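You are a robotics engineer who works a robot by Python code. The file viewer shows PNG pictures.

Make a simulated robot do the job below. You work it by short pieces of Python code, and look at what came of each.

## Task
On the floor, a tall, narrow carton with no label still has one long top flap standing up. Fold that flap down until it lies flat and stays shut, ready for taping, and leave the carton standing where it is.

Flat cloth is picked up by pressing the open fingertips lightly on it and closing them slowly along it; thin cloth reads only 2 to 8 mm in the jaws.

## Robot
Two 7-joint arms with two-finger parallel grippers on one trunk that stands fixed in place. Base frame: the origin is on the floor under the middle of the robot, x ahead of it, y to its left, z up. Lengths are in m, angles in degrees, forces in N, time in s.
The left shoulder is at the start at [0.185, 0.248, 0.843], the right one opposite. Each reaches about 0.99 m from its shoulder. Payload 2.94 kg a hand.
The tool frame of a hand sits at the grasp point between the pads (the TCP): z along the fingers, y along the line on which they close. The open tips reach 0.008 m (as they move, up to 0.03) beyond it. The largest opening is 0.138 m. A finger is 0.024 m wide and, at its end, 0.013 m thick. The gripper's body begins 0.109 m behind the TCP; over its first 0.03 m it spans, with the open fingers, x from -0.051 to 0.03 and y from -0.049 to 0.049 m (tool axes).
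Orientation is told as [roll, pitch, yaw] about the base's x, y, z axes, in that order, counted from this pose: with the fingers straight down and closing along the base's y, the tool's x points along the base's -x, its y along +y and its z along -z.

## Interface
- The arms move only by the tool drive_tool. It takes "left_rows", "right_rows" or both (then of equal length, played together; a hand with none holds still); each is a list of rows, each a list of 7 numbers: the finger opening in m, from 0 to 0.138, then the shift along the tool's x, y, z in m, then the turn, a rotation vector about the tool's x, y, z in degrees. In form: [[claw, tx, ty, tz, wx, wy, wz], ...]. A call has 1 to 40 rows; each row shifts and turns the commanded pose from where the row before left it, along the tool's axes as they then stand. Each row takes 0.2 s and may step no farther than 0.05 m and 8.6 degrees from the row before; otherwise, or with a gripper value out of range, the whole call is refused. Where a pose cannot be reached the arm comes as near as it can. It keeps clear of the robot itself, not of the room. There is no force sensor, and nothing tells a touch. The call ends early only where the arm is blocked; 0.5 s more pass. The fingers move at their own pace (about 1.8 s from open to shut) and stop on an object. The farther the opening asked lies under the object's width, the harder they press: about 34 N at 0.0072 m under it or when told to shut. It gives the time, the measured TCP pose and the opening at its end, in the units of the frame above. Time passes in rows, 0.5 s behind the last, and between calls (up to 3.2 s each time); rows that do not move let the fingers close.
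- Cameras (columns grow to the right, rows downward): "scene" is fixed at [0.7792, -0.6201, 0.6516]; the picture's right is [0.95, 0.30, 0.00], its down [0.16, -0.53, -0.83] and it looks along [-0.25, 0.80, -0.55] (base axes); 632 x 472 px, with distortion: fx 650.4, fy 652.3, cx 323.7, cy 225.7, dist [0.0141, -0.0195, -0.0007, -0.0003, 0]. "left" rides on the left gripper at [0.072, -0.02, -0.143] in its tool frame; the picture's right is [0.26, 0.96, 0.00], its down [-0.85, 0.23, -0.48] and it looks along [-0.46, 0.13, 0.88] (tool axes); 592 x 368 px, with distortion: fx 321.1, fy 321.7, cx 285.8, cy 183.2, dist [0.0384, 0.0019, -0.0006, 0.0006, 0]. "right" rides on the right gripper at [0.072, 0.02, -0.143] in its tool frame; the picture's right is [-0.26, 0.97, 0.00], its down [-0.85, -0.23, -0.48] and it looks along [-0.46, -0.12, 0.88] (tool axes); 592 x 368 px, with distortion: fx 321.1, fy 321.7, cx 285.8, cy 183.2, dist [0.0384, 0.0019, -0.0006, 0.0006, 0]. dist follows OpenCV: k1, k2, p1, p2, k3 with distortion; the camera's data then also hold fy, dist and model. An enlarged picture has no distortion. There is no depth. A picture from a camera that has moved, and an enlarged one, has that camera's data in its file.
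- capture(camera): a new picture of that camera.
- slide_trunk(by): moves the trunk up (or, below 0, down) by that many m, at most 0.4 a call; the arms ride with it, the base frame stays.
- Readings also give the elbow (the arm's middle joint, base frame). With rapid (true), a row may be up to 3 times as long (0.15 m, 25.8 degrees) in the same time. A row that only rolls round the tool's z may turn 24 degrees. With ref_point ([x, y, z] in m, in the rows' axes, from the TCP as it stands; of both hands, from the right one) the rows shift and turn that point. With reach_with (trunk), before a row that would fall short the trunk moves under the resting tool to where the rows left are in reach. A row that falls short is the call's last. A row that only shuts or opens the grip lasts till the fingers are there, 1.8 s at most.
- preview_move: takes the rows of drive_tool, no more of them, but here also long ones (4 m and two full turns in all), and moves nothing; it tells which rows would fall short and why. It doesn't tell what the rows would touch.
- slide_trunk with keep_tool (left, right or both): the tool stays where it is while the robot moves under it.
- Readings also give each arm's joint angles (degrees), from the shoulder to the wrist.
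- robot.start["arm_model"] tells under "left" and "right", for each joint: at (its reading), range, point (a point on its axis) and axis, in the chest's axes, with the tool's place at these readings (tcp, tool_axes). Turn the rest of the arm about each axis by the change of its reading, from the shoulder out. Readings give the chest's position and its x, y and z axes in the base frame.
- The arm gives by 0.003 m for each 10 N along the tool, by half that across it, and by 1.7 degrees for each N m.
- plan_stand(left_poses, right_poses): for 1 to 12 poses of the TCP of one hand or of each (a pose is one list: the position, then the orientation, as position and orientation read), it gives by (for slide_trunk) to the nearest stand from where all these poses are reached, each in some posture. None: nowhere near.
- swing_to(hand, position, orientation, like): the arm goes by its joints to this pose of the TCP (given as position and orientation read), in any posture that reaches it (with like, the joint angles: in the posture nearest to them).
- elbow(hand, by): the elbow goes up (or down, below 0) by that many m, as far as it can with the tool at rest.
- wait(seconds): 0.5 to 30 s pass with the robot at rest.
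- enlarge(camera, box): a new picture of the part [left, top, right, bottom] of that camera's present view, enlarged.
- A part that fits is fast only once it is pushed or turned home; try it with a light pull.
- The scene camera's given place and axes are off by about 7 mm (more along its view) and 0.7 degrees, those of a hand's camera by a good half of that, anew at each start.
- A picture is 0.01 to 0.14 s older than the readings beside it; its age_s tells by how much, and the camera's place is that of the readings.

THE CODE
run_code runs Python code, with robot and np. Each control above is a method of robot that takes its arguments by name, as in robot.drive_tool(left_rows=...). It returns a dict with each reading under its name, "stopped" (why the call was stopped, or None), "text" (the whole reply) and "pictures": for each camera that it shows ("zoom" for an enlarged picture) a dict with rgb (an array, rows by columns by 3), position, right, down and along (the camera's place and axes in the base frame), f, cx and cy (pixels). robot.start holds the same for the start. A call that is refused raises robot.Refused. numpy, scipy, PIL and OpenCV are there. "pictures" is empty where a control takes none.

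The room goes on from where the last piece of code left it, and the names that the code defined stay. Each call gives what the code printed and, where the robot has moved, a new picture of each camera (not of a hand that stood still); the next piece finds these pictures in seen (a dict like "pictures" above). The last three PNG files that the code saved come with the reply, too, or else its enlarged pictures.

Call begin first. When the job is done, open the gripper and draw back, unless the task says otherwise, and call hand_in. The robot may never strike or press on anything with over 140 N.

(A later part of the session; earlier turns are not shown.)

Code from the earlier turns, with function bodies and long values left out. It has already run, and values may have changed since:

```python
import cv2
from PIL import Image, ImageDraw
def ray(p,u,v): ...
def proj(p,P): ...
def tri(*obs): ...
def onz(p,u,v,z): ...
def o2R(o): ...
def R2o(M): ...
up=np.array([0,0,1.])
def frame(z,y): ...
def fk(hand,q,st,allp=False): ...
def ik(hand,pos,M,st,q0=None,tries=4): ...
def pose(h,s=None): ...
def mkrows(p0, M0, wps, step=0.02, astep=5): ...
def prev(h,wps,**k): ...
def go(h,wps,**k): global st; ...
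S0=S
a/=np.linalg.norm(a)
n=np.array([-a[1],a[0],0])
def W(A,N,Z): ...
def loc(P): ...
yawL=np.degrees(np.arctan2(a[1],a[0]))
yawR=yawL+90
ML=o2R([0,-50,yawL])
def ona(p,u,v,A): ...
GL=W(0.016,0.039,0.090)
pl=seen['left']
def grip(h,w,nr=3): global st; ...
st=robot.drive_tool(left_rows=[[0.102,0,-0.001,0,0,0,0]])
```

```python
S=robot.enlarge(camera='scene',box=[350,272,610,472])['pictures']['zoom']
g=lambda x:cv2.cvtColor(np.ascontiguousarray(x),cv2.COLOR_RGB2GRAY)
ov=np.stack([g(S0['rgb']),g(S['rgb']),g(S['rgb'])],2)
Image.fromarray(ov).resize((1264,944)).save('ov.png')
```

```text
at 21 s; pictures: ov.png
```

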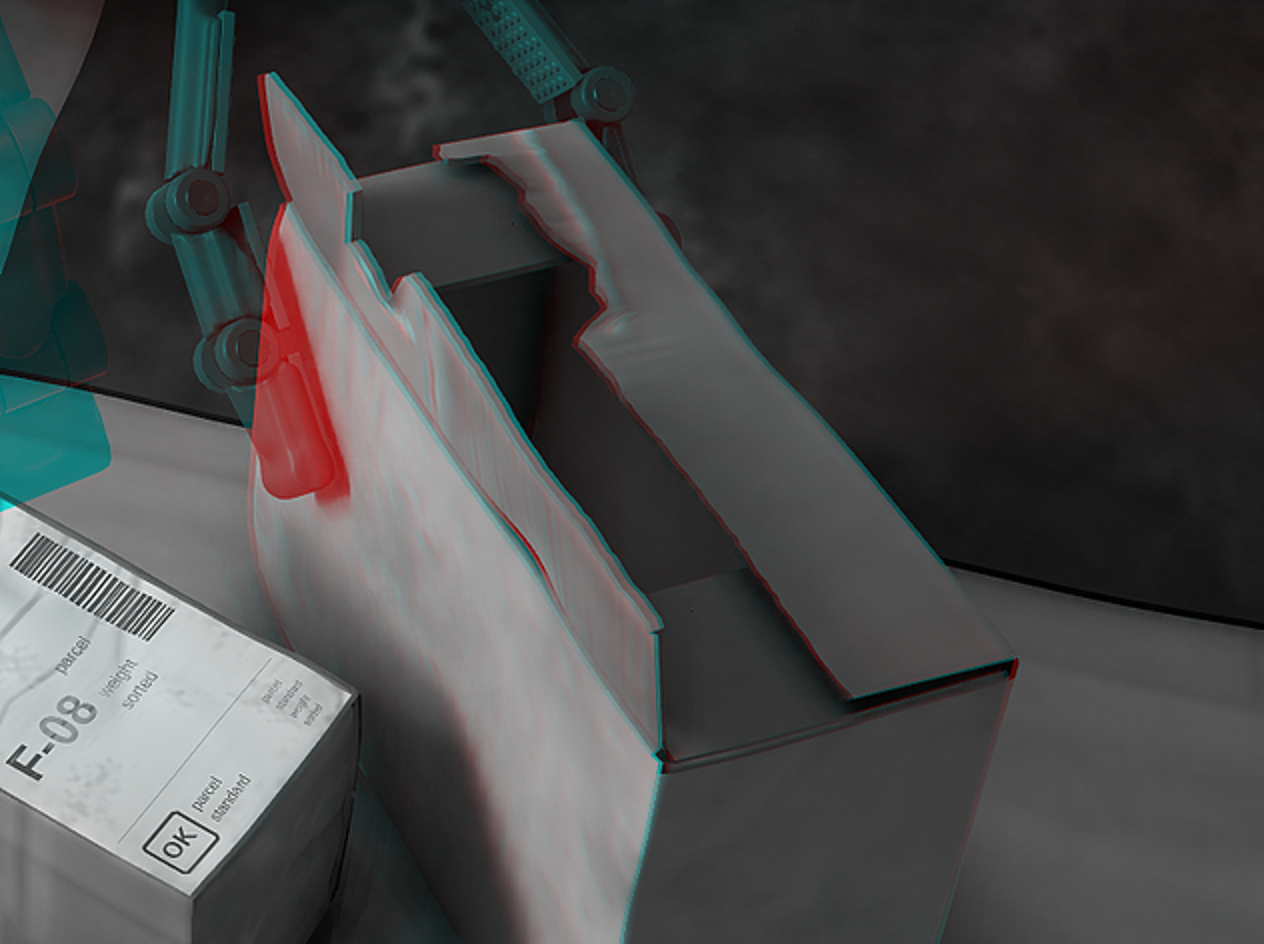

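```python
grip('left',0.0864)
TIP=0.028
MR=o2R([0,-35,yawR])
def tcp(A,N,Z,M): return W(A,N,Z)-M[:,2]*TIP
print(prev('right',[(tcp(0.115,-0.05,0.20,MR),MR,0.0),(tcp(0.115,-0.04,0.165,MR),MR,0.0),(tcp(0.115,0.02,0.15,MR),MR,0.0),(tcp(0.115,0.03,0.12,MR),MR,0.0)]))
go('right',[(tcp(0.115,-0.06,0.20,MR),MR,0.0),(tcp(0.115,-0.045,0.168,MR),MR,0.0,4)],step=0.012)
st=robot.wait(seconds=0.5);print(st['text'])
```

```text
left grip 0.088 [0.0193 0.0379 0.0922] [0.5, -50.1, -52.6]
every row is in reach
right n 13 stopped None pos [ 0.7113 -0.1396  0.1919] ori [0.5, -35.0, 37.7] grip 0.0 err mm [-1.5  0.8  1. ] q [34.1, 26.8, -30.5, 91.6, 24.0, -48.1, 0.0] t 24.8
clock: 25.3
left_position: [0.7329, -0.0042, 0.0921]
left_orientation: [0.4, -50.1, -52.6]
left_grip_width: 0.088
left_joint angles: [45.6, 8.5, -26.0, 54.5, 56.8, -24.1, -54.6]
left_elbow: [0.3373, 0.2491, 0.468]
right_position: [0.7115, -0.14, 0.1919]
right_orientation: [0.4, -35.0, 37.6]
right_grip_width: 0.0
right_joint angles: [34.1, 26.8, -30.4, 91.7, 24.0, -48.1, 0.0]
right_elbow: [0.2764, -0.3831, 0.4746]
trunk travel left (down, up): [0.0, 0.734]
chest position: [0.1743, 0.0004, 0.8279]
chest axes: [[0.8791, 0.0001, -0.4766], [0.0, 1.0, 0.0002], [0.4766, -0.0002, 0.8791]]
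at 25 s; pictures: scene, right
```

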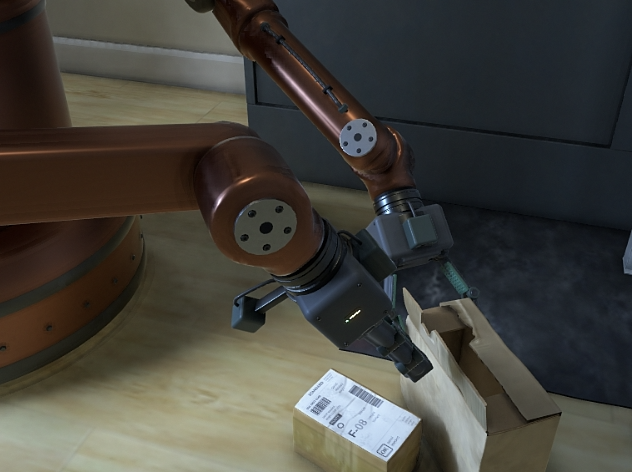

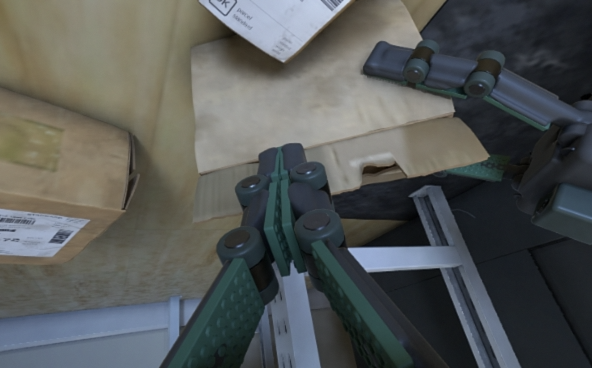

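```python
def tiploc():
    p,M=pose('right');return loc(p+M[:,2]*TIP)
print(tiploc())
pl=robot.capture(camera='left')['pictures']['left']
Image.fromarray(pl['rgb']).rotate(180).resize((1184,736)).save('l.png')
S=robot.enlarge(camera='scene',box=[350,272,610,472])['pictures']['zoom']
Image.fromarray(S['rgb']).save('s.png')
p,M=pose('right')
for x in (-0.012,0.012):
    P=p+M@np.array([x,0.012,TIP]);print(loc(P),proj(pl,P))
```

```text
[ 0.1137 -0.0458  0.169 ]
[ 0.1017 -0.036   0.1759] [[130.5662 301.3379]]
[ 0.1017 -0.0557  0.1622] [[105.9888 274.4666]]
at 25 s; pictures: l.png, s.png
```

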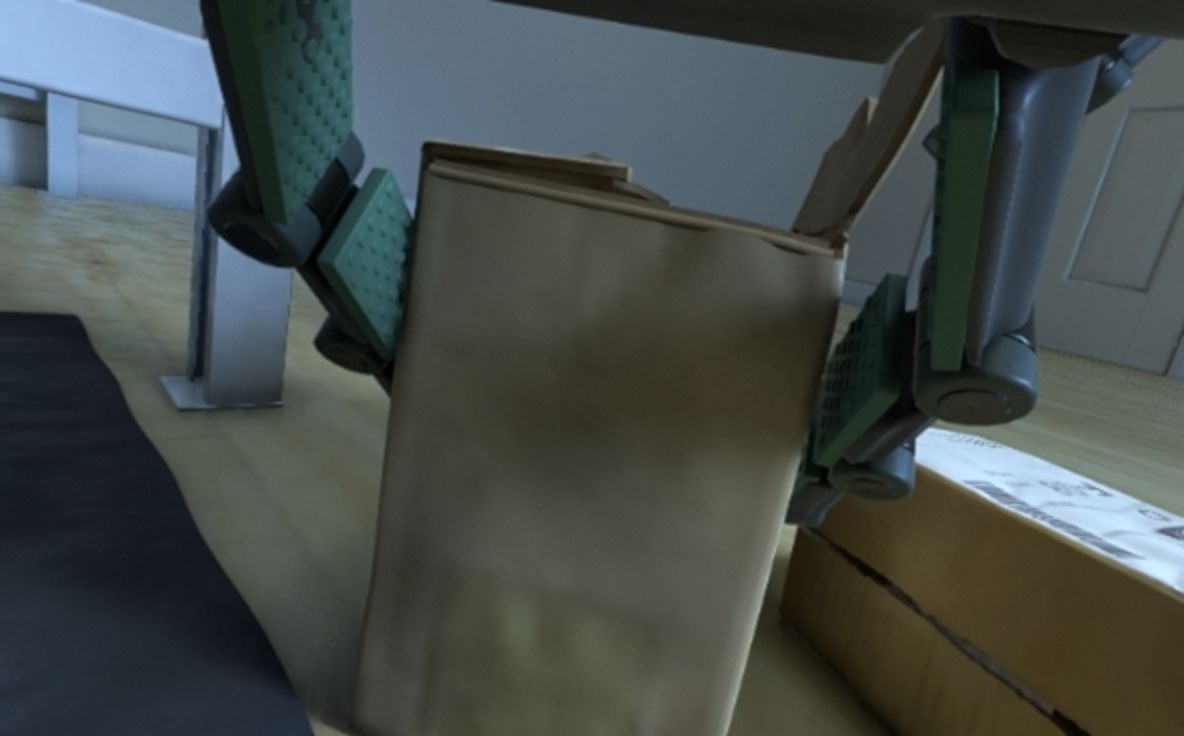

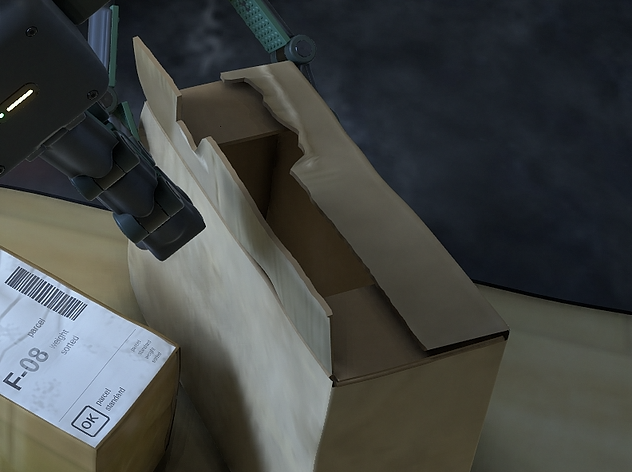

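```python
HN,HZ=-0.004,0.135
def arc(th,s,A=0.115,t=0.002,M=None):
    T=np.radians(th);d=t+0.012*abs(np.sin(T-np.radians(35)))
    return (tcp(A,HN+s*np.cos(T)-d*np.sin(T),HZ+s*np.sin(T)+d*np.cos(T),MR),MR,0.0)
def look(tag=''):
    global pl,S
    pl=robot.capture(camera='left')['pictures']['left']
    Z=robot.enlarge(camera='left',box=[130,190,410,364])['pictures']['zoom']
    S=robot.enlarge(camera='scene',box=[350,272,610,472])['pictures']['zoom']
    Image.fromarray(Z['rgb']).rotate(180).resize((1184,746)).save('l.png')
    Image.fromarray(S['rgb']).save('s.png')
    print('tip',tiploc(),'left',loc(st['left_position']),st['left_orientation'],st['left_grip_width'])
    return Z
w=[arc(115,0.030)]+[arc(th,np.interp(th,[45,60,103],[0.028,0.026,0.029])) for th in range(108,44,-7)]
go('right',w,step=0.006)
Z=look()
```

```text
right n 14 stopped None pos [ 0.7588 -0.1042  0.1815] ori [-0.1, -34.8, 37.4] grip 0.0 err mm [0.1 0.8 0.9] q [39.9, 22.3, -31.2, 85.4, 20.7, -48.0, 1.5] t 29.8
tip [0.1145 0.0134 0.1585] left [0.0187 0.0387 0.0926] [0.4, -50.0, -52.3] 0.0877
at 30 s; pictures: scene, right, l.png, s.png
```

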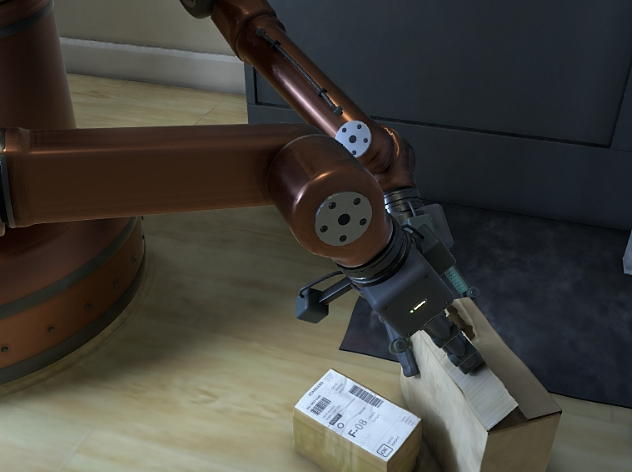

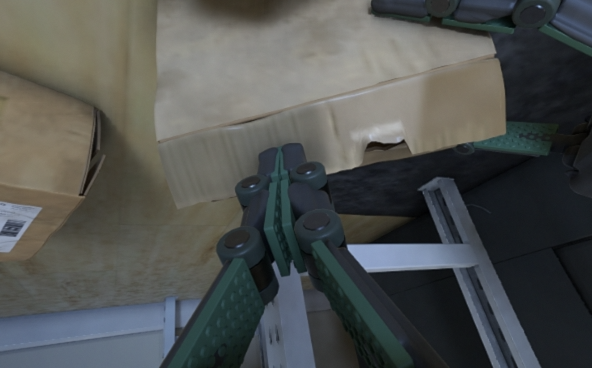

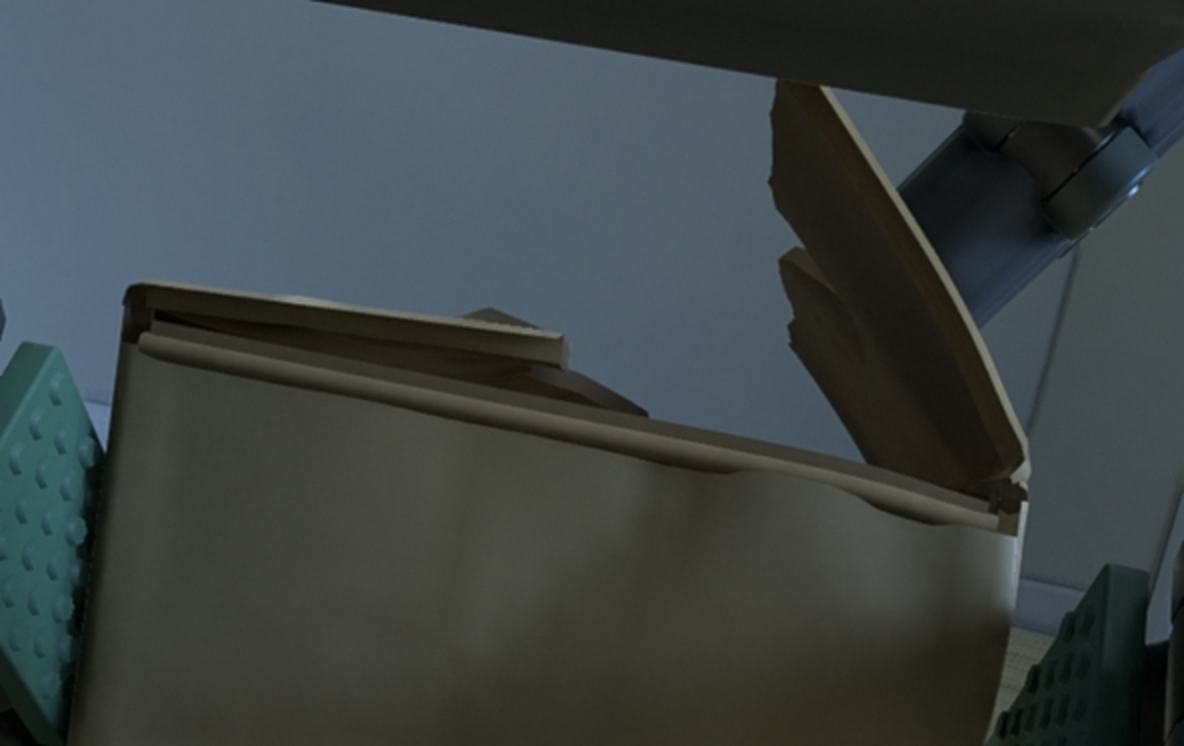

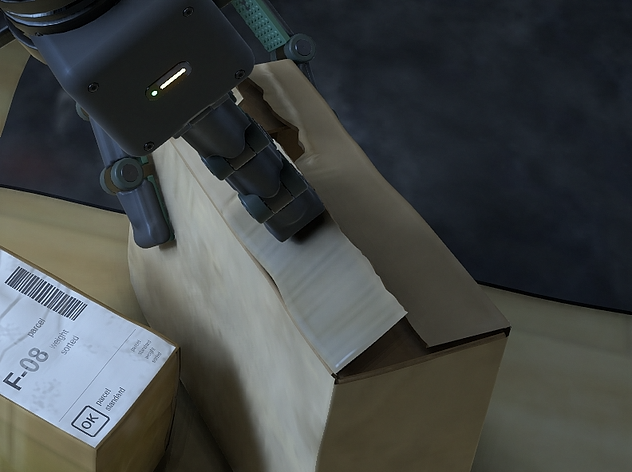

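```python
w=[arc(th,np.interp(th,[0,35,45],[0.037,0.031,0.028])) for th in (40,33,26,19,12,6)]
go('right',w,step=0.005)
Z=look()
```

```text
right n 6 stopped None pos [ 0.7731 -0.0955  0.1717] ori [-0.3, -35.3, 37.8] grip 0.0 err mm [ 0.1 -1.5  2.2] q [41.2, 21.1, -31.5, 82.7, 19.7, -45.8, 1.2] t 32.4
tip [0.1163 0.0302 0.1488] left [0.0193 0.0388 0.0926] [0.1, -50.3, -52.5] 0.0877
at 32 s; pictures: scene, right, l.png, s.png
```

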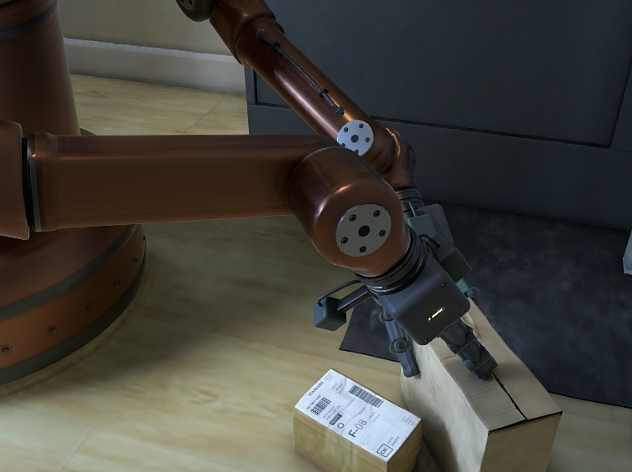

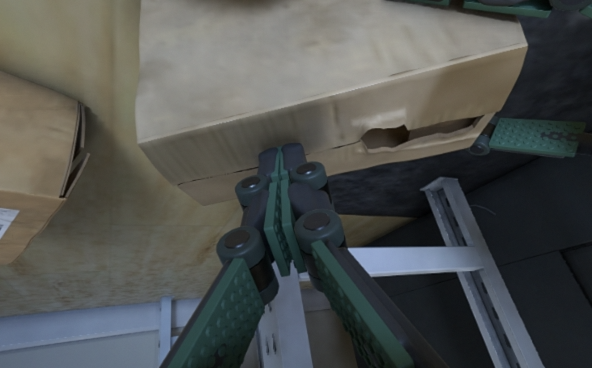

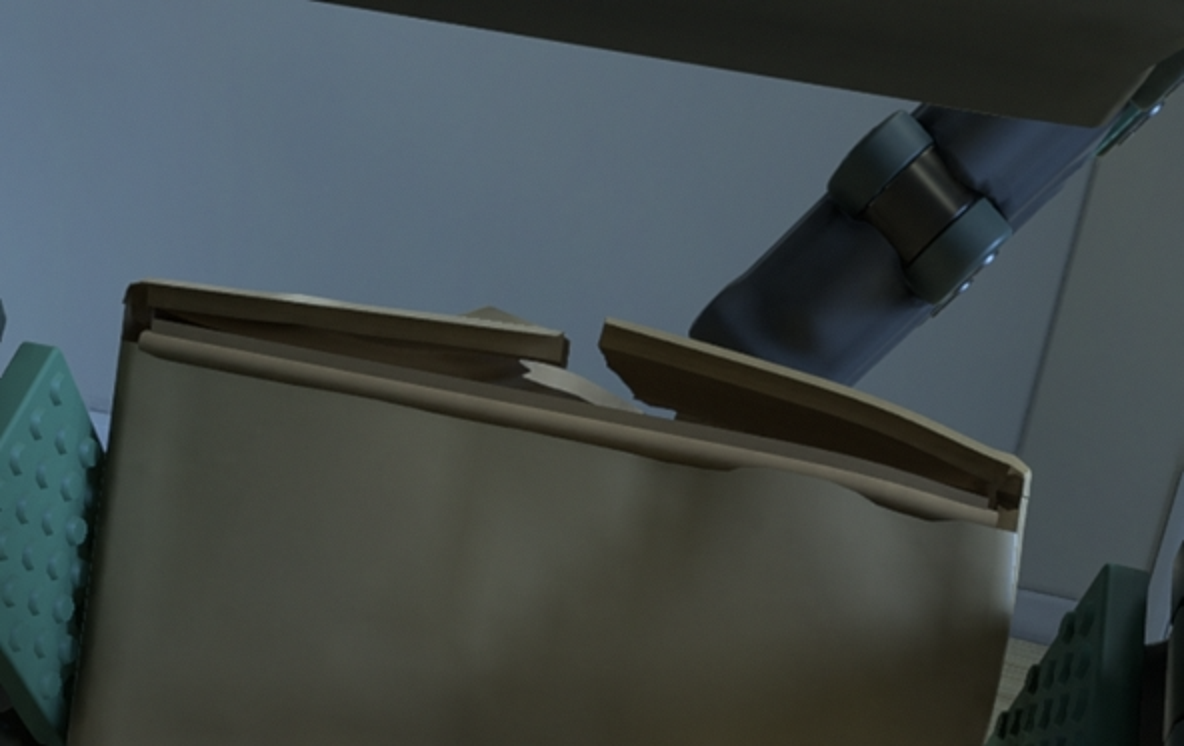

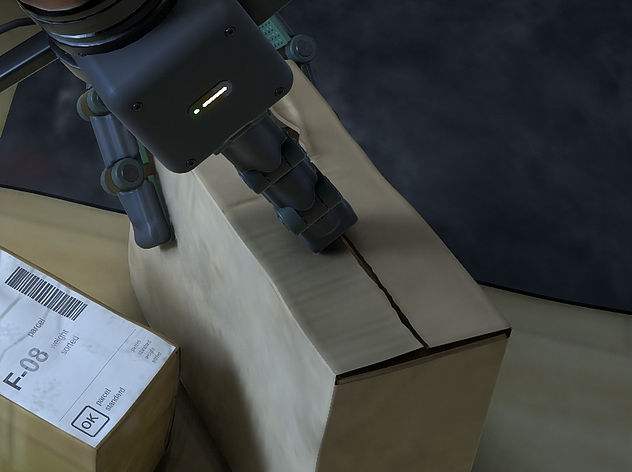

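```python
def rel(dA,dN,dZ,nr=2,h='right',c=0.0,hold=0):
    global st
    M=MR if h=='right' else ML
    d=M.T@(a*dA+n*dN+up*dZ)/nr
    st=robot.drive_tool(**{h+'_rows':[[c,*d.tolist(),0,0,0]]*nr+[[c,0,0,0,0,0,0]]*hold})
    if st['stopped']:print('STOP',st['stopped'])
def ang(Z,hinge,tip):
    # pixel coords in the rotated, doubled l.png
    f=lambda uv:ona(Z,(1184-uv[0])/2-0.5,(746-uv[1])/2-0.5,-0.002)
    A_,B_=f(hinge),f(tip);return A_,B_,np.degrees(np.arctan2(B_[2]-A_[2],abs(B_[1]-A_[1])))
print(ang(Z,(1022,463),(608,319)),ang(Z,(135,283),(563,333)),ang(Z,(1000,522),(145,342)))
rel(0,0.0,-0.005,3,hold=2)
Z=look()
```

```text
(array([-0.002 , -0.004 ,  0.1377]), array([-0.002 ,  0.0368,  0.1433]), np.float64(7.78377712751155)) (array([-0.002 ,  0.0848,  0.138 ]), array([-0.002 ,  0.0408,  0.1412]), np.float64(4.164456564185516)) (array([-0.002 , -0.0035,  0.1321]), array([-0.002 ,  0.0829,  0.1325]), np.float64(0.3051740315553252))
tip [0.1148 0.0309 0.1453] left [0.0184 0.0383 0.0923] [0.4, -50.5, -52.6] 0.0877
at 34 s; pictures: scene, l.png, s.png
```

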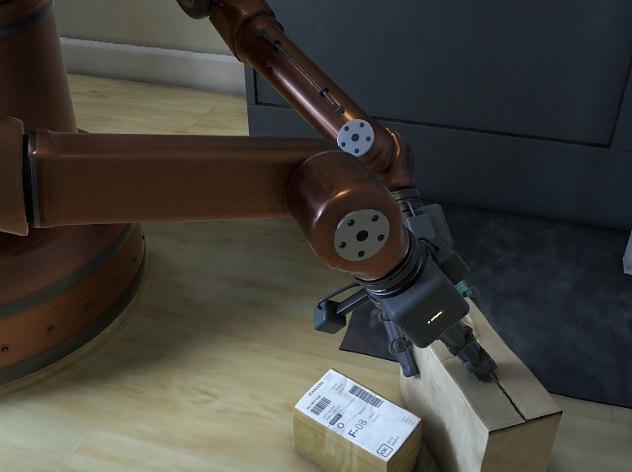

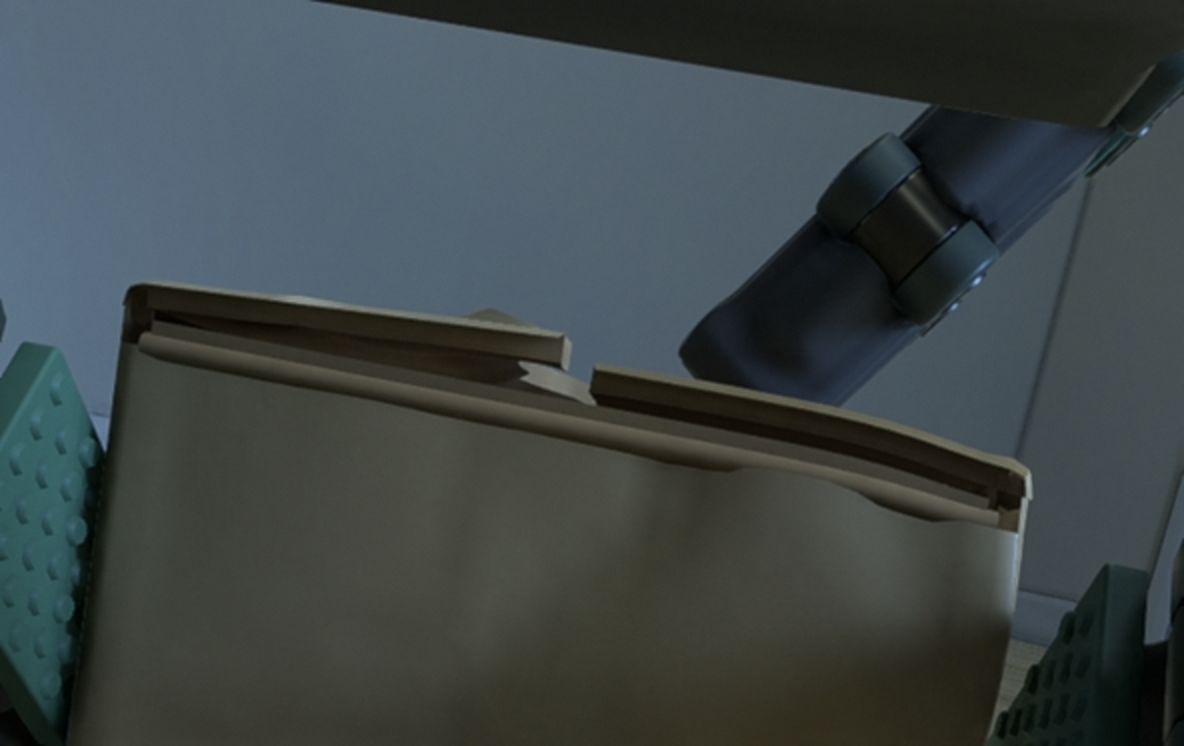

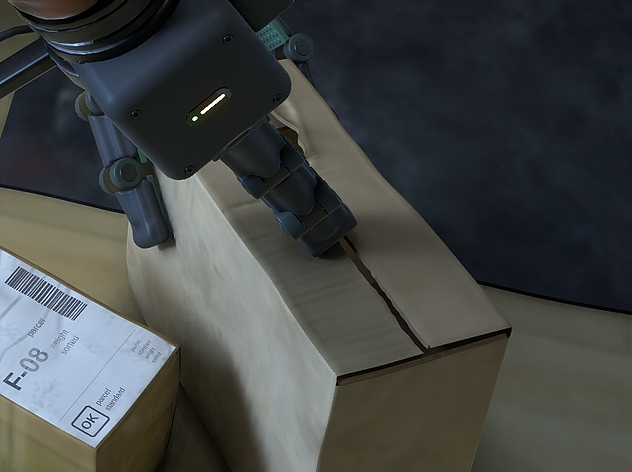

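```python
print(ang(Z,(1022,463),(596,366)))
rel(0,0.0,-0.003,2,hold=2)
Z=look()
print(st['right_orientation'])
```

```text
(array([-0.002 , -0.0035,  0.1394]), array([-0.002 ,  0.0374,  0.1406]), np.float64(1.7274393912567456))
tip [0.1147 0.0313 0.1449] left [0.0184 0.0383 0.0921] [0.0, -50.3, -52.3] 0.0877
[-0.3, -35.6, 38.0]
at 35 s; pictures: scene, l.png, s.png
```

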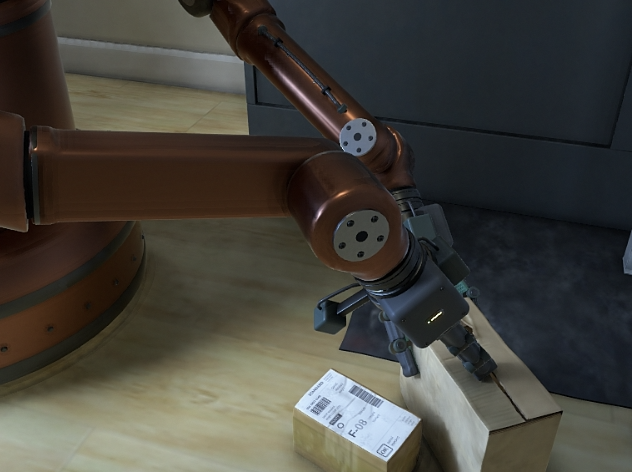

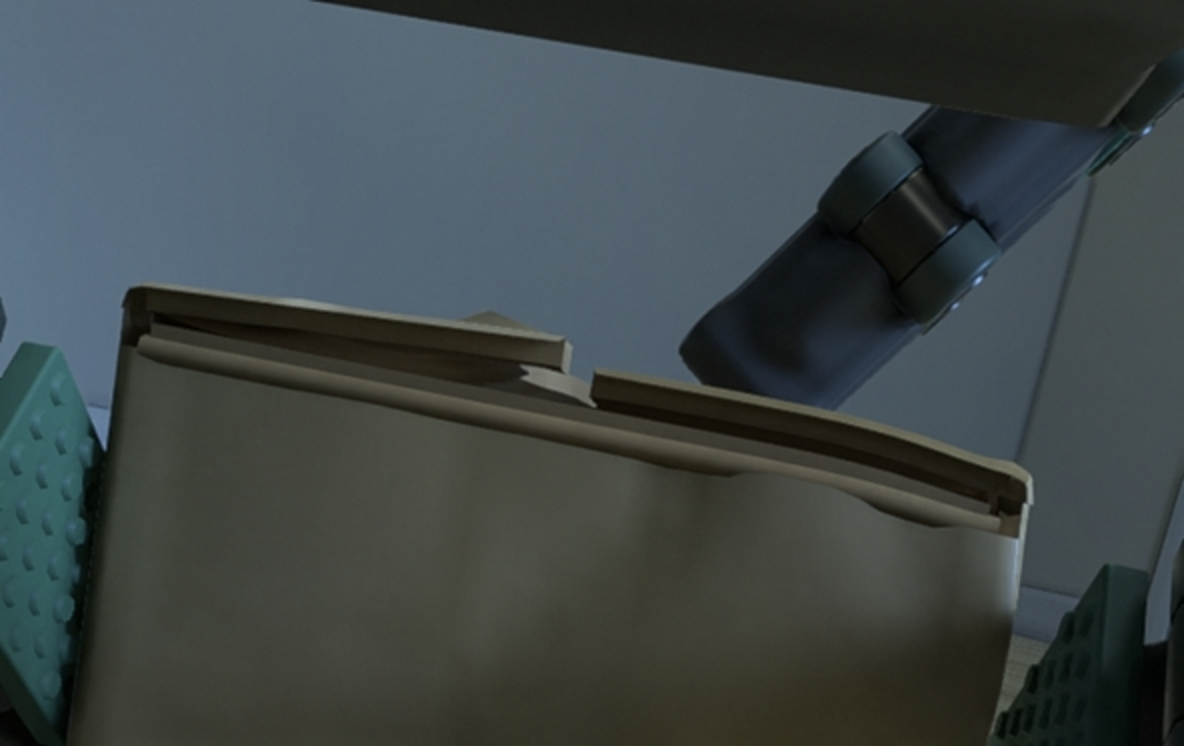

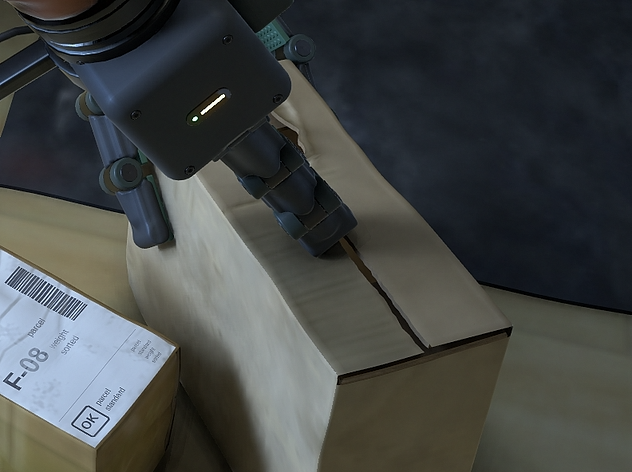

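```python
st=robot.wait(seconds=4)
rel(0,-0.004,0.022,5,hold=3)
Z=look()
```

```text
tip [0.1165 0.0251 0.1605] left [0.0189 0.0401 0.0917] [-0.3, -50.2, -52.2] 0.0877
at 42 s; pictures: scene, right, l.png, s.png
```

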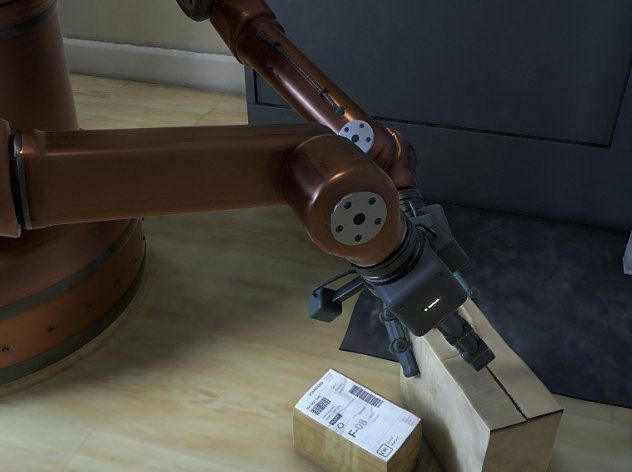

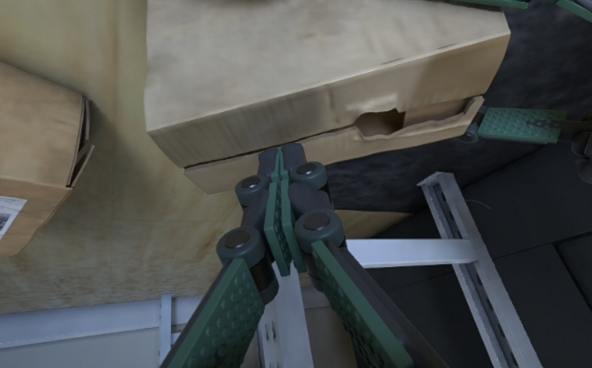

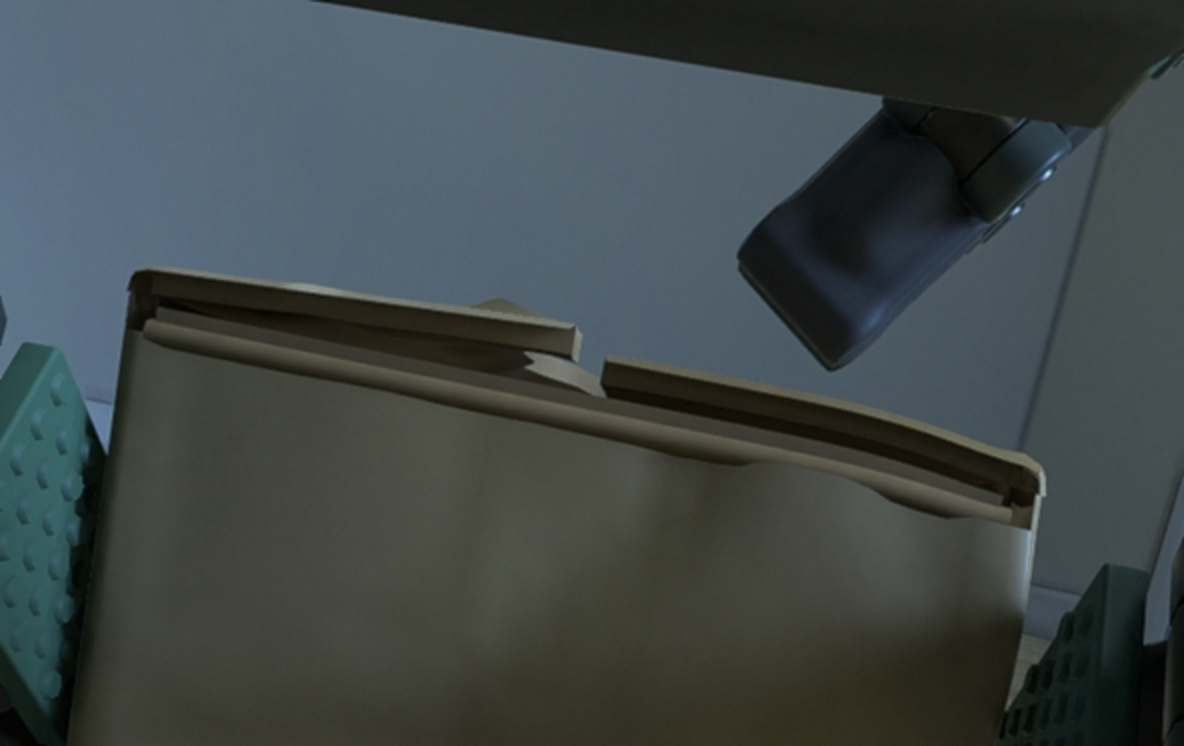

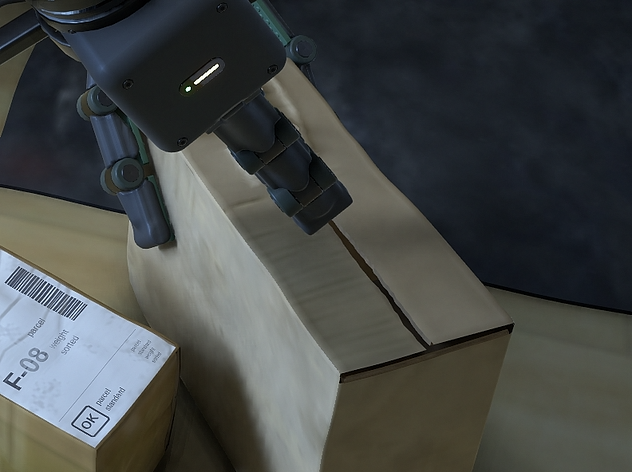

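```python
print(ang(Z,(1035,457),(607,357)))
rel(0,-0.02,0.05,5)
rel(0.01,-0.08,0.04,6)
st=robot.wait(seconds=15)
Z=look()
```

```text
(array([-0.002 , -0.0041,  0.1375]), array([-0.002 ,  0.0369,  0.1387]), np.float64(1.6252628962634854))
tip [ 0.125  -0.0744  0.2517] left [0.0191 0.0395 0.0923] [-0.1, -50.3, -52.0] 0.0877
at 63 s; pictures: scene, right, l.png, s.png
```

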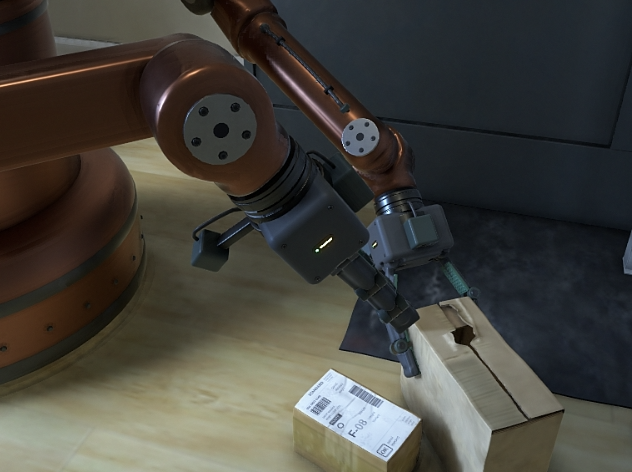

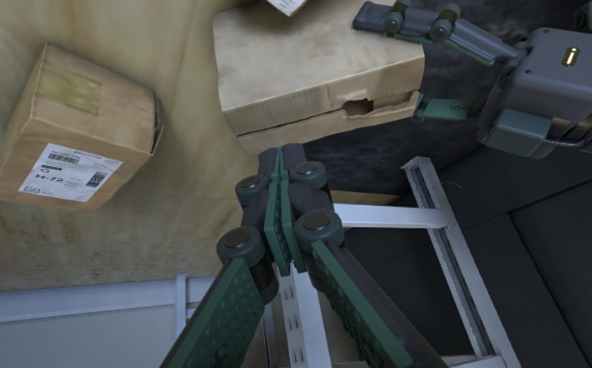

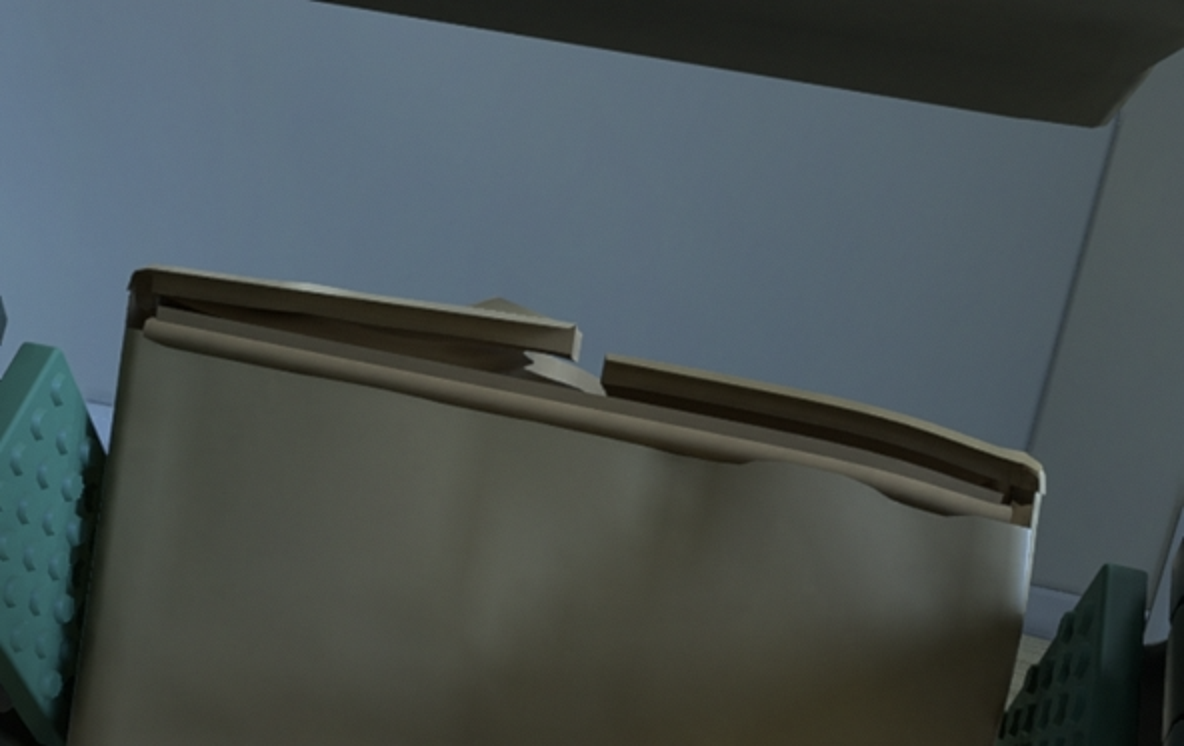

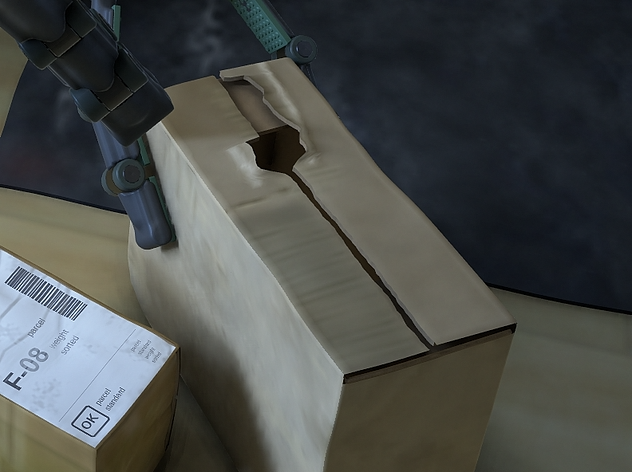

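```python
st=robot.drive_tool(left_rows=[[w,0,0,0,0,0,0] for w in (0.091,0.095,0.10,0.115,0.135)])
print(st['left_grip_width'])
st=robot.drive_tool(left_rows=[[0.135,0,0,-0.01,0,0,0]]*9)
print(st['stopped'],loc(st['left_position']))
S=robot.enlarge(camera='scene',box=[350,272,610,472])['pictures']['zoom']
Z=robot.enlarge(camera='left',box=[170,110,370,235])['pictures']['zoom']
```

```text
0.1344
None [-0.0494  0.0383  0.15  ]
at 69 s; pictures: scene, left, 137_zoom.png, 138_zoom.png
```

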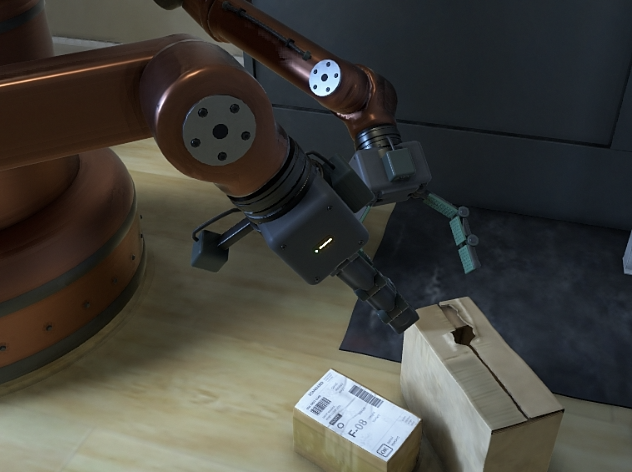

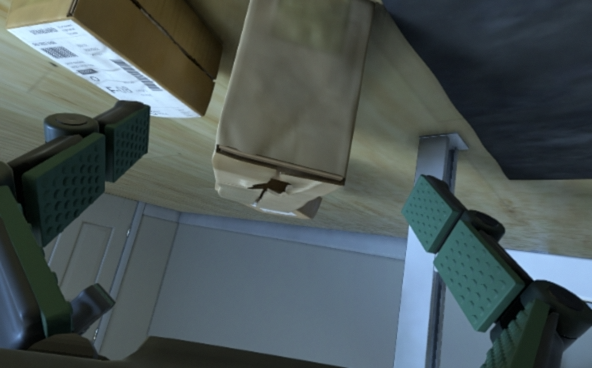

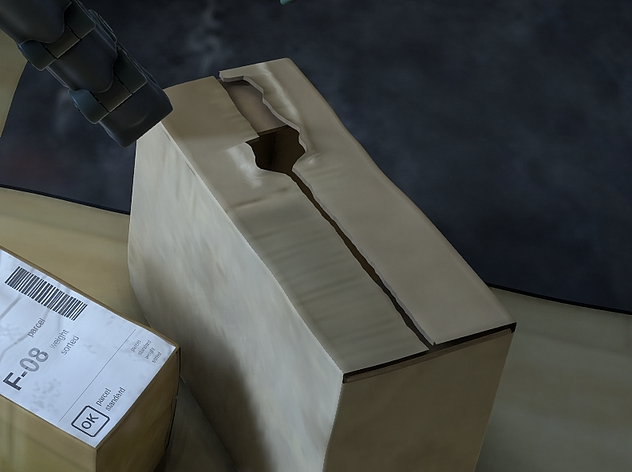

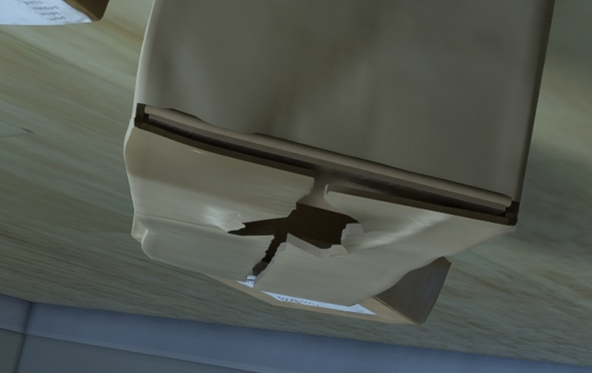

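```python
go('right',[([0.60,-0.23,0.32],o2R([0,-15,yawR]),0.0),([0.60,-0.23,0.32],o2R([0,-15,yawR]),0.138)])
go('left',[([0.62,0.13,0.29],o2R([0,-20,yawL]),0.138)])
st=robot.wait(seconds=20)
S=robot.enlarge(camera='scene',box=[350,272,610,472])['pictures']['zoom']
print('shift of far right corner',onz(S,515,323,0.13)-onz(S0,506,329,0.13),'far left',onz(S,290,58,0.13)-onz(S0,286,61,0.13))
ov=np.stack([g(S0['rgb']),g(S['rgb']),g(S['rgb'])],2)
Image.fromarray(ov).save('ov.png');Image.fromarray(S['rgb']).save('s.png')
```

```text
right n 8 stopped None pos [ 0.6011 -0.2304  0.3193] ori [0.1, -14.9, 37.5] grip 0.1377 err mm [ 1.1 -0.4 -0.7] q [29.0, 42.1, -25.4, 124.2, 33.4, -86.7, 10.8] t 72.6
left n 9 stopped None pos [0.6172 0.1301 0.2919] ori [0.3, -20.0, -52.3] grip 0.1374 err mm [-2.8  0.1  1.9] q [29.9, 18.8, -21.4, 115.3, 21.7, -89.4, -15.4] t 75.1
shift of far right corner [0.0037 0.0046 0.    ] far left [0.0017 0.0031 0.    ]
at 95 s; pictures: scene, right, left, ov.png, s.png
```

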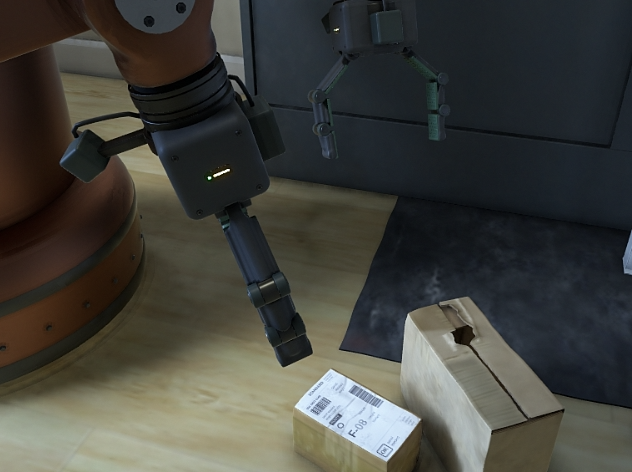

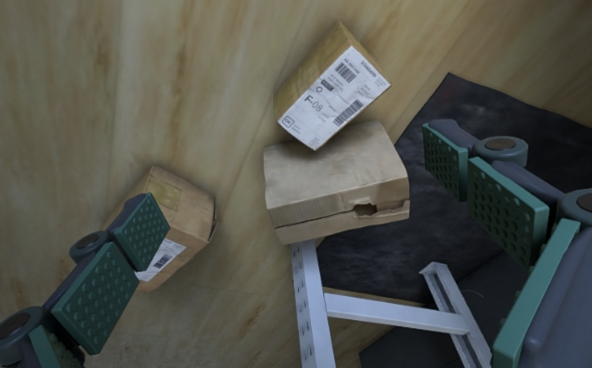

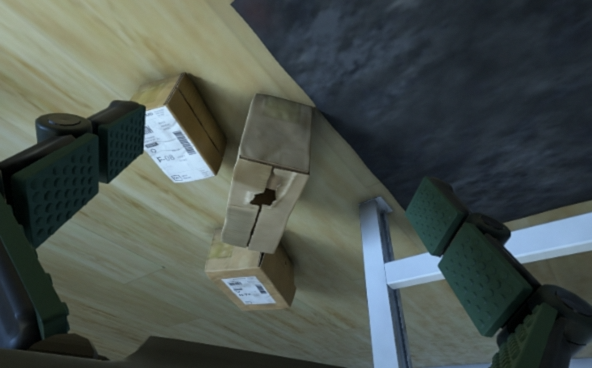

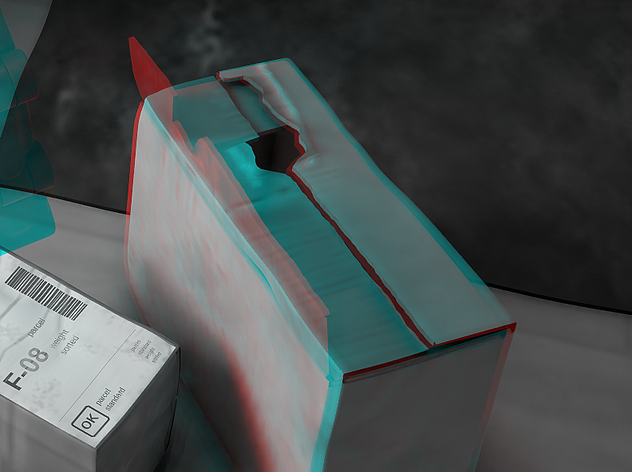

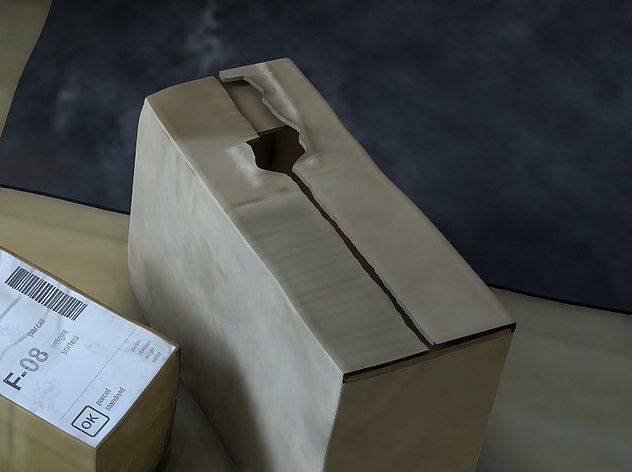

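Request:
hand_in()

```text
Handed in.
```

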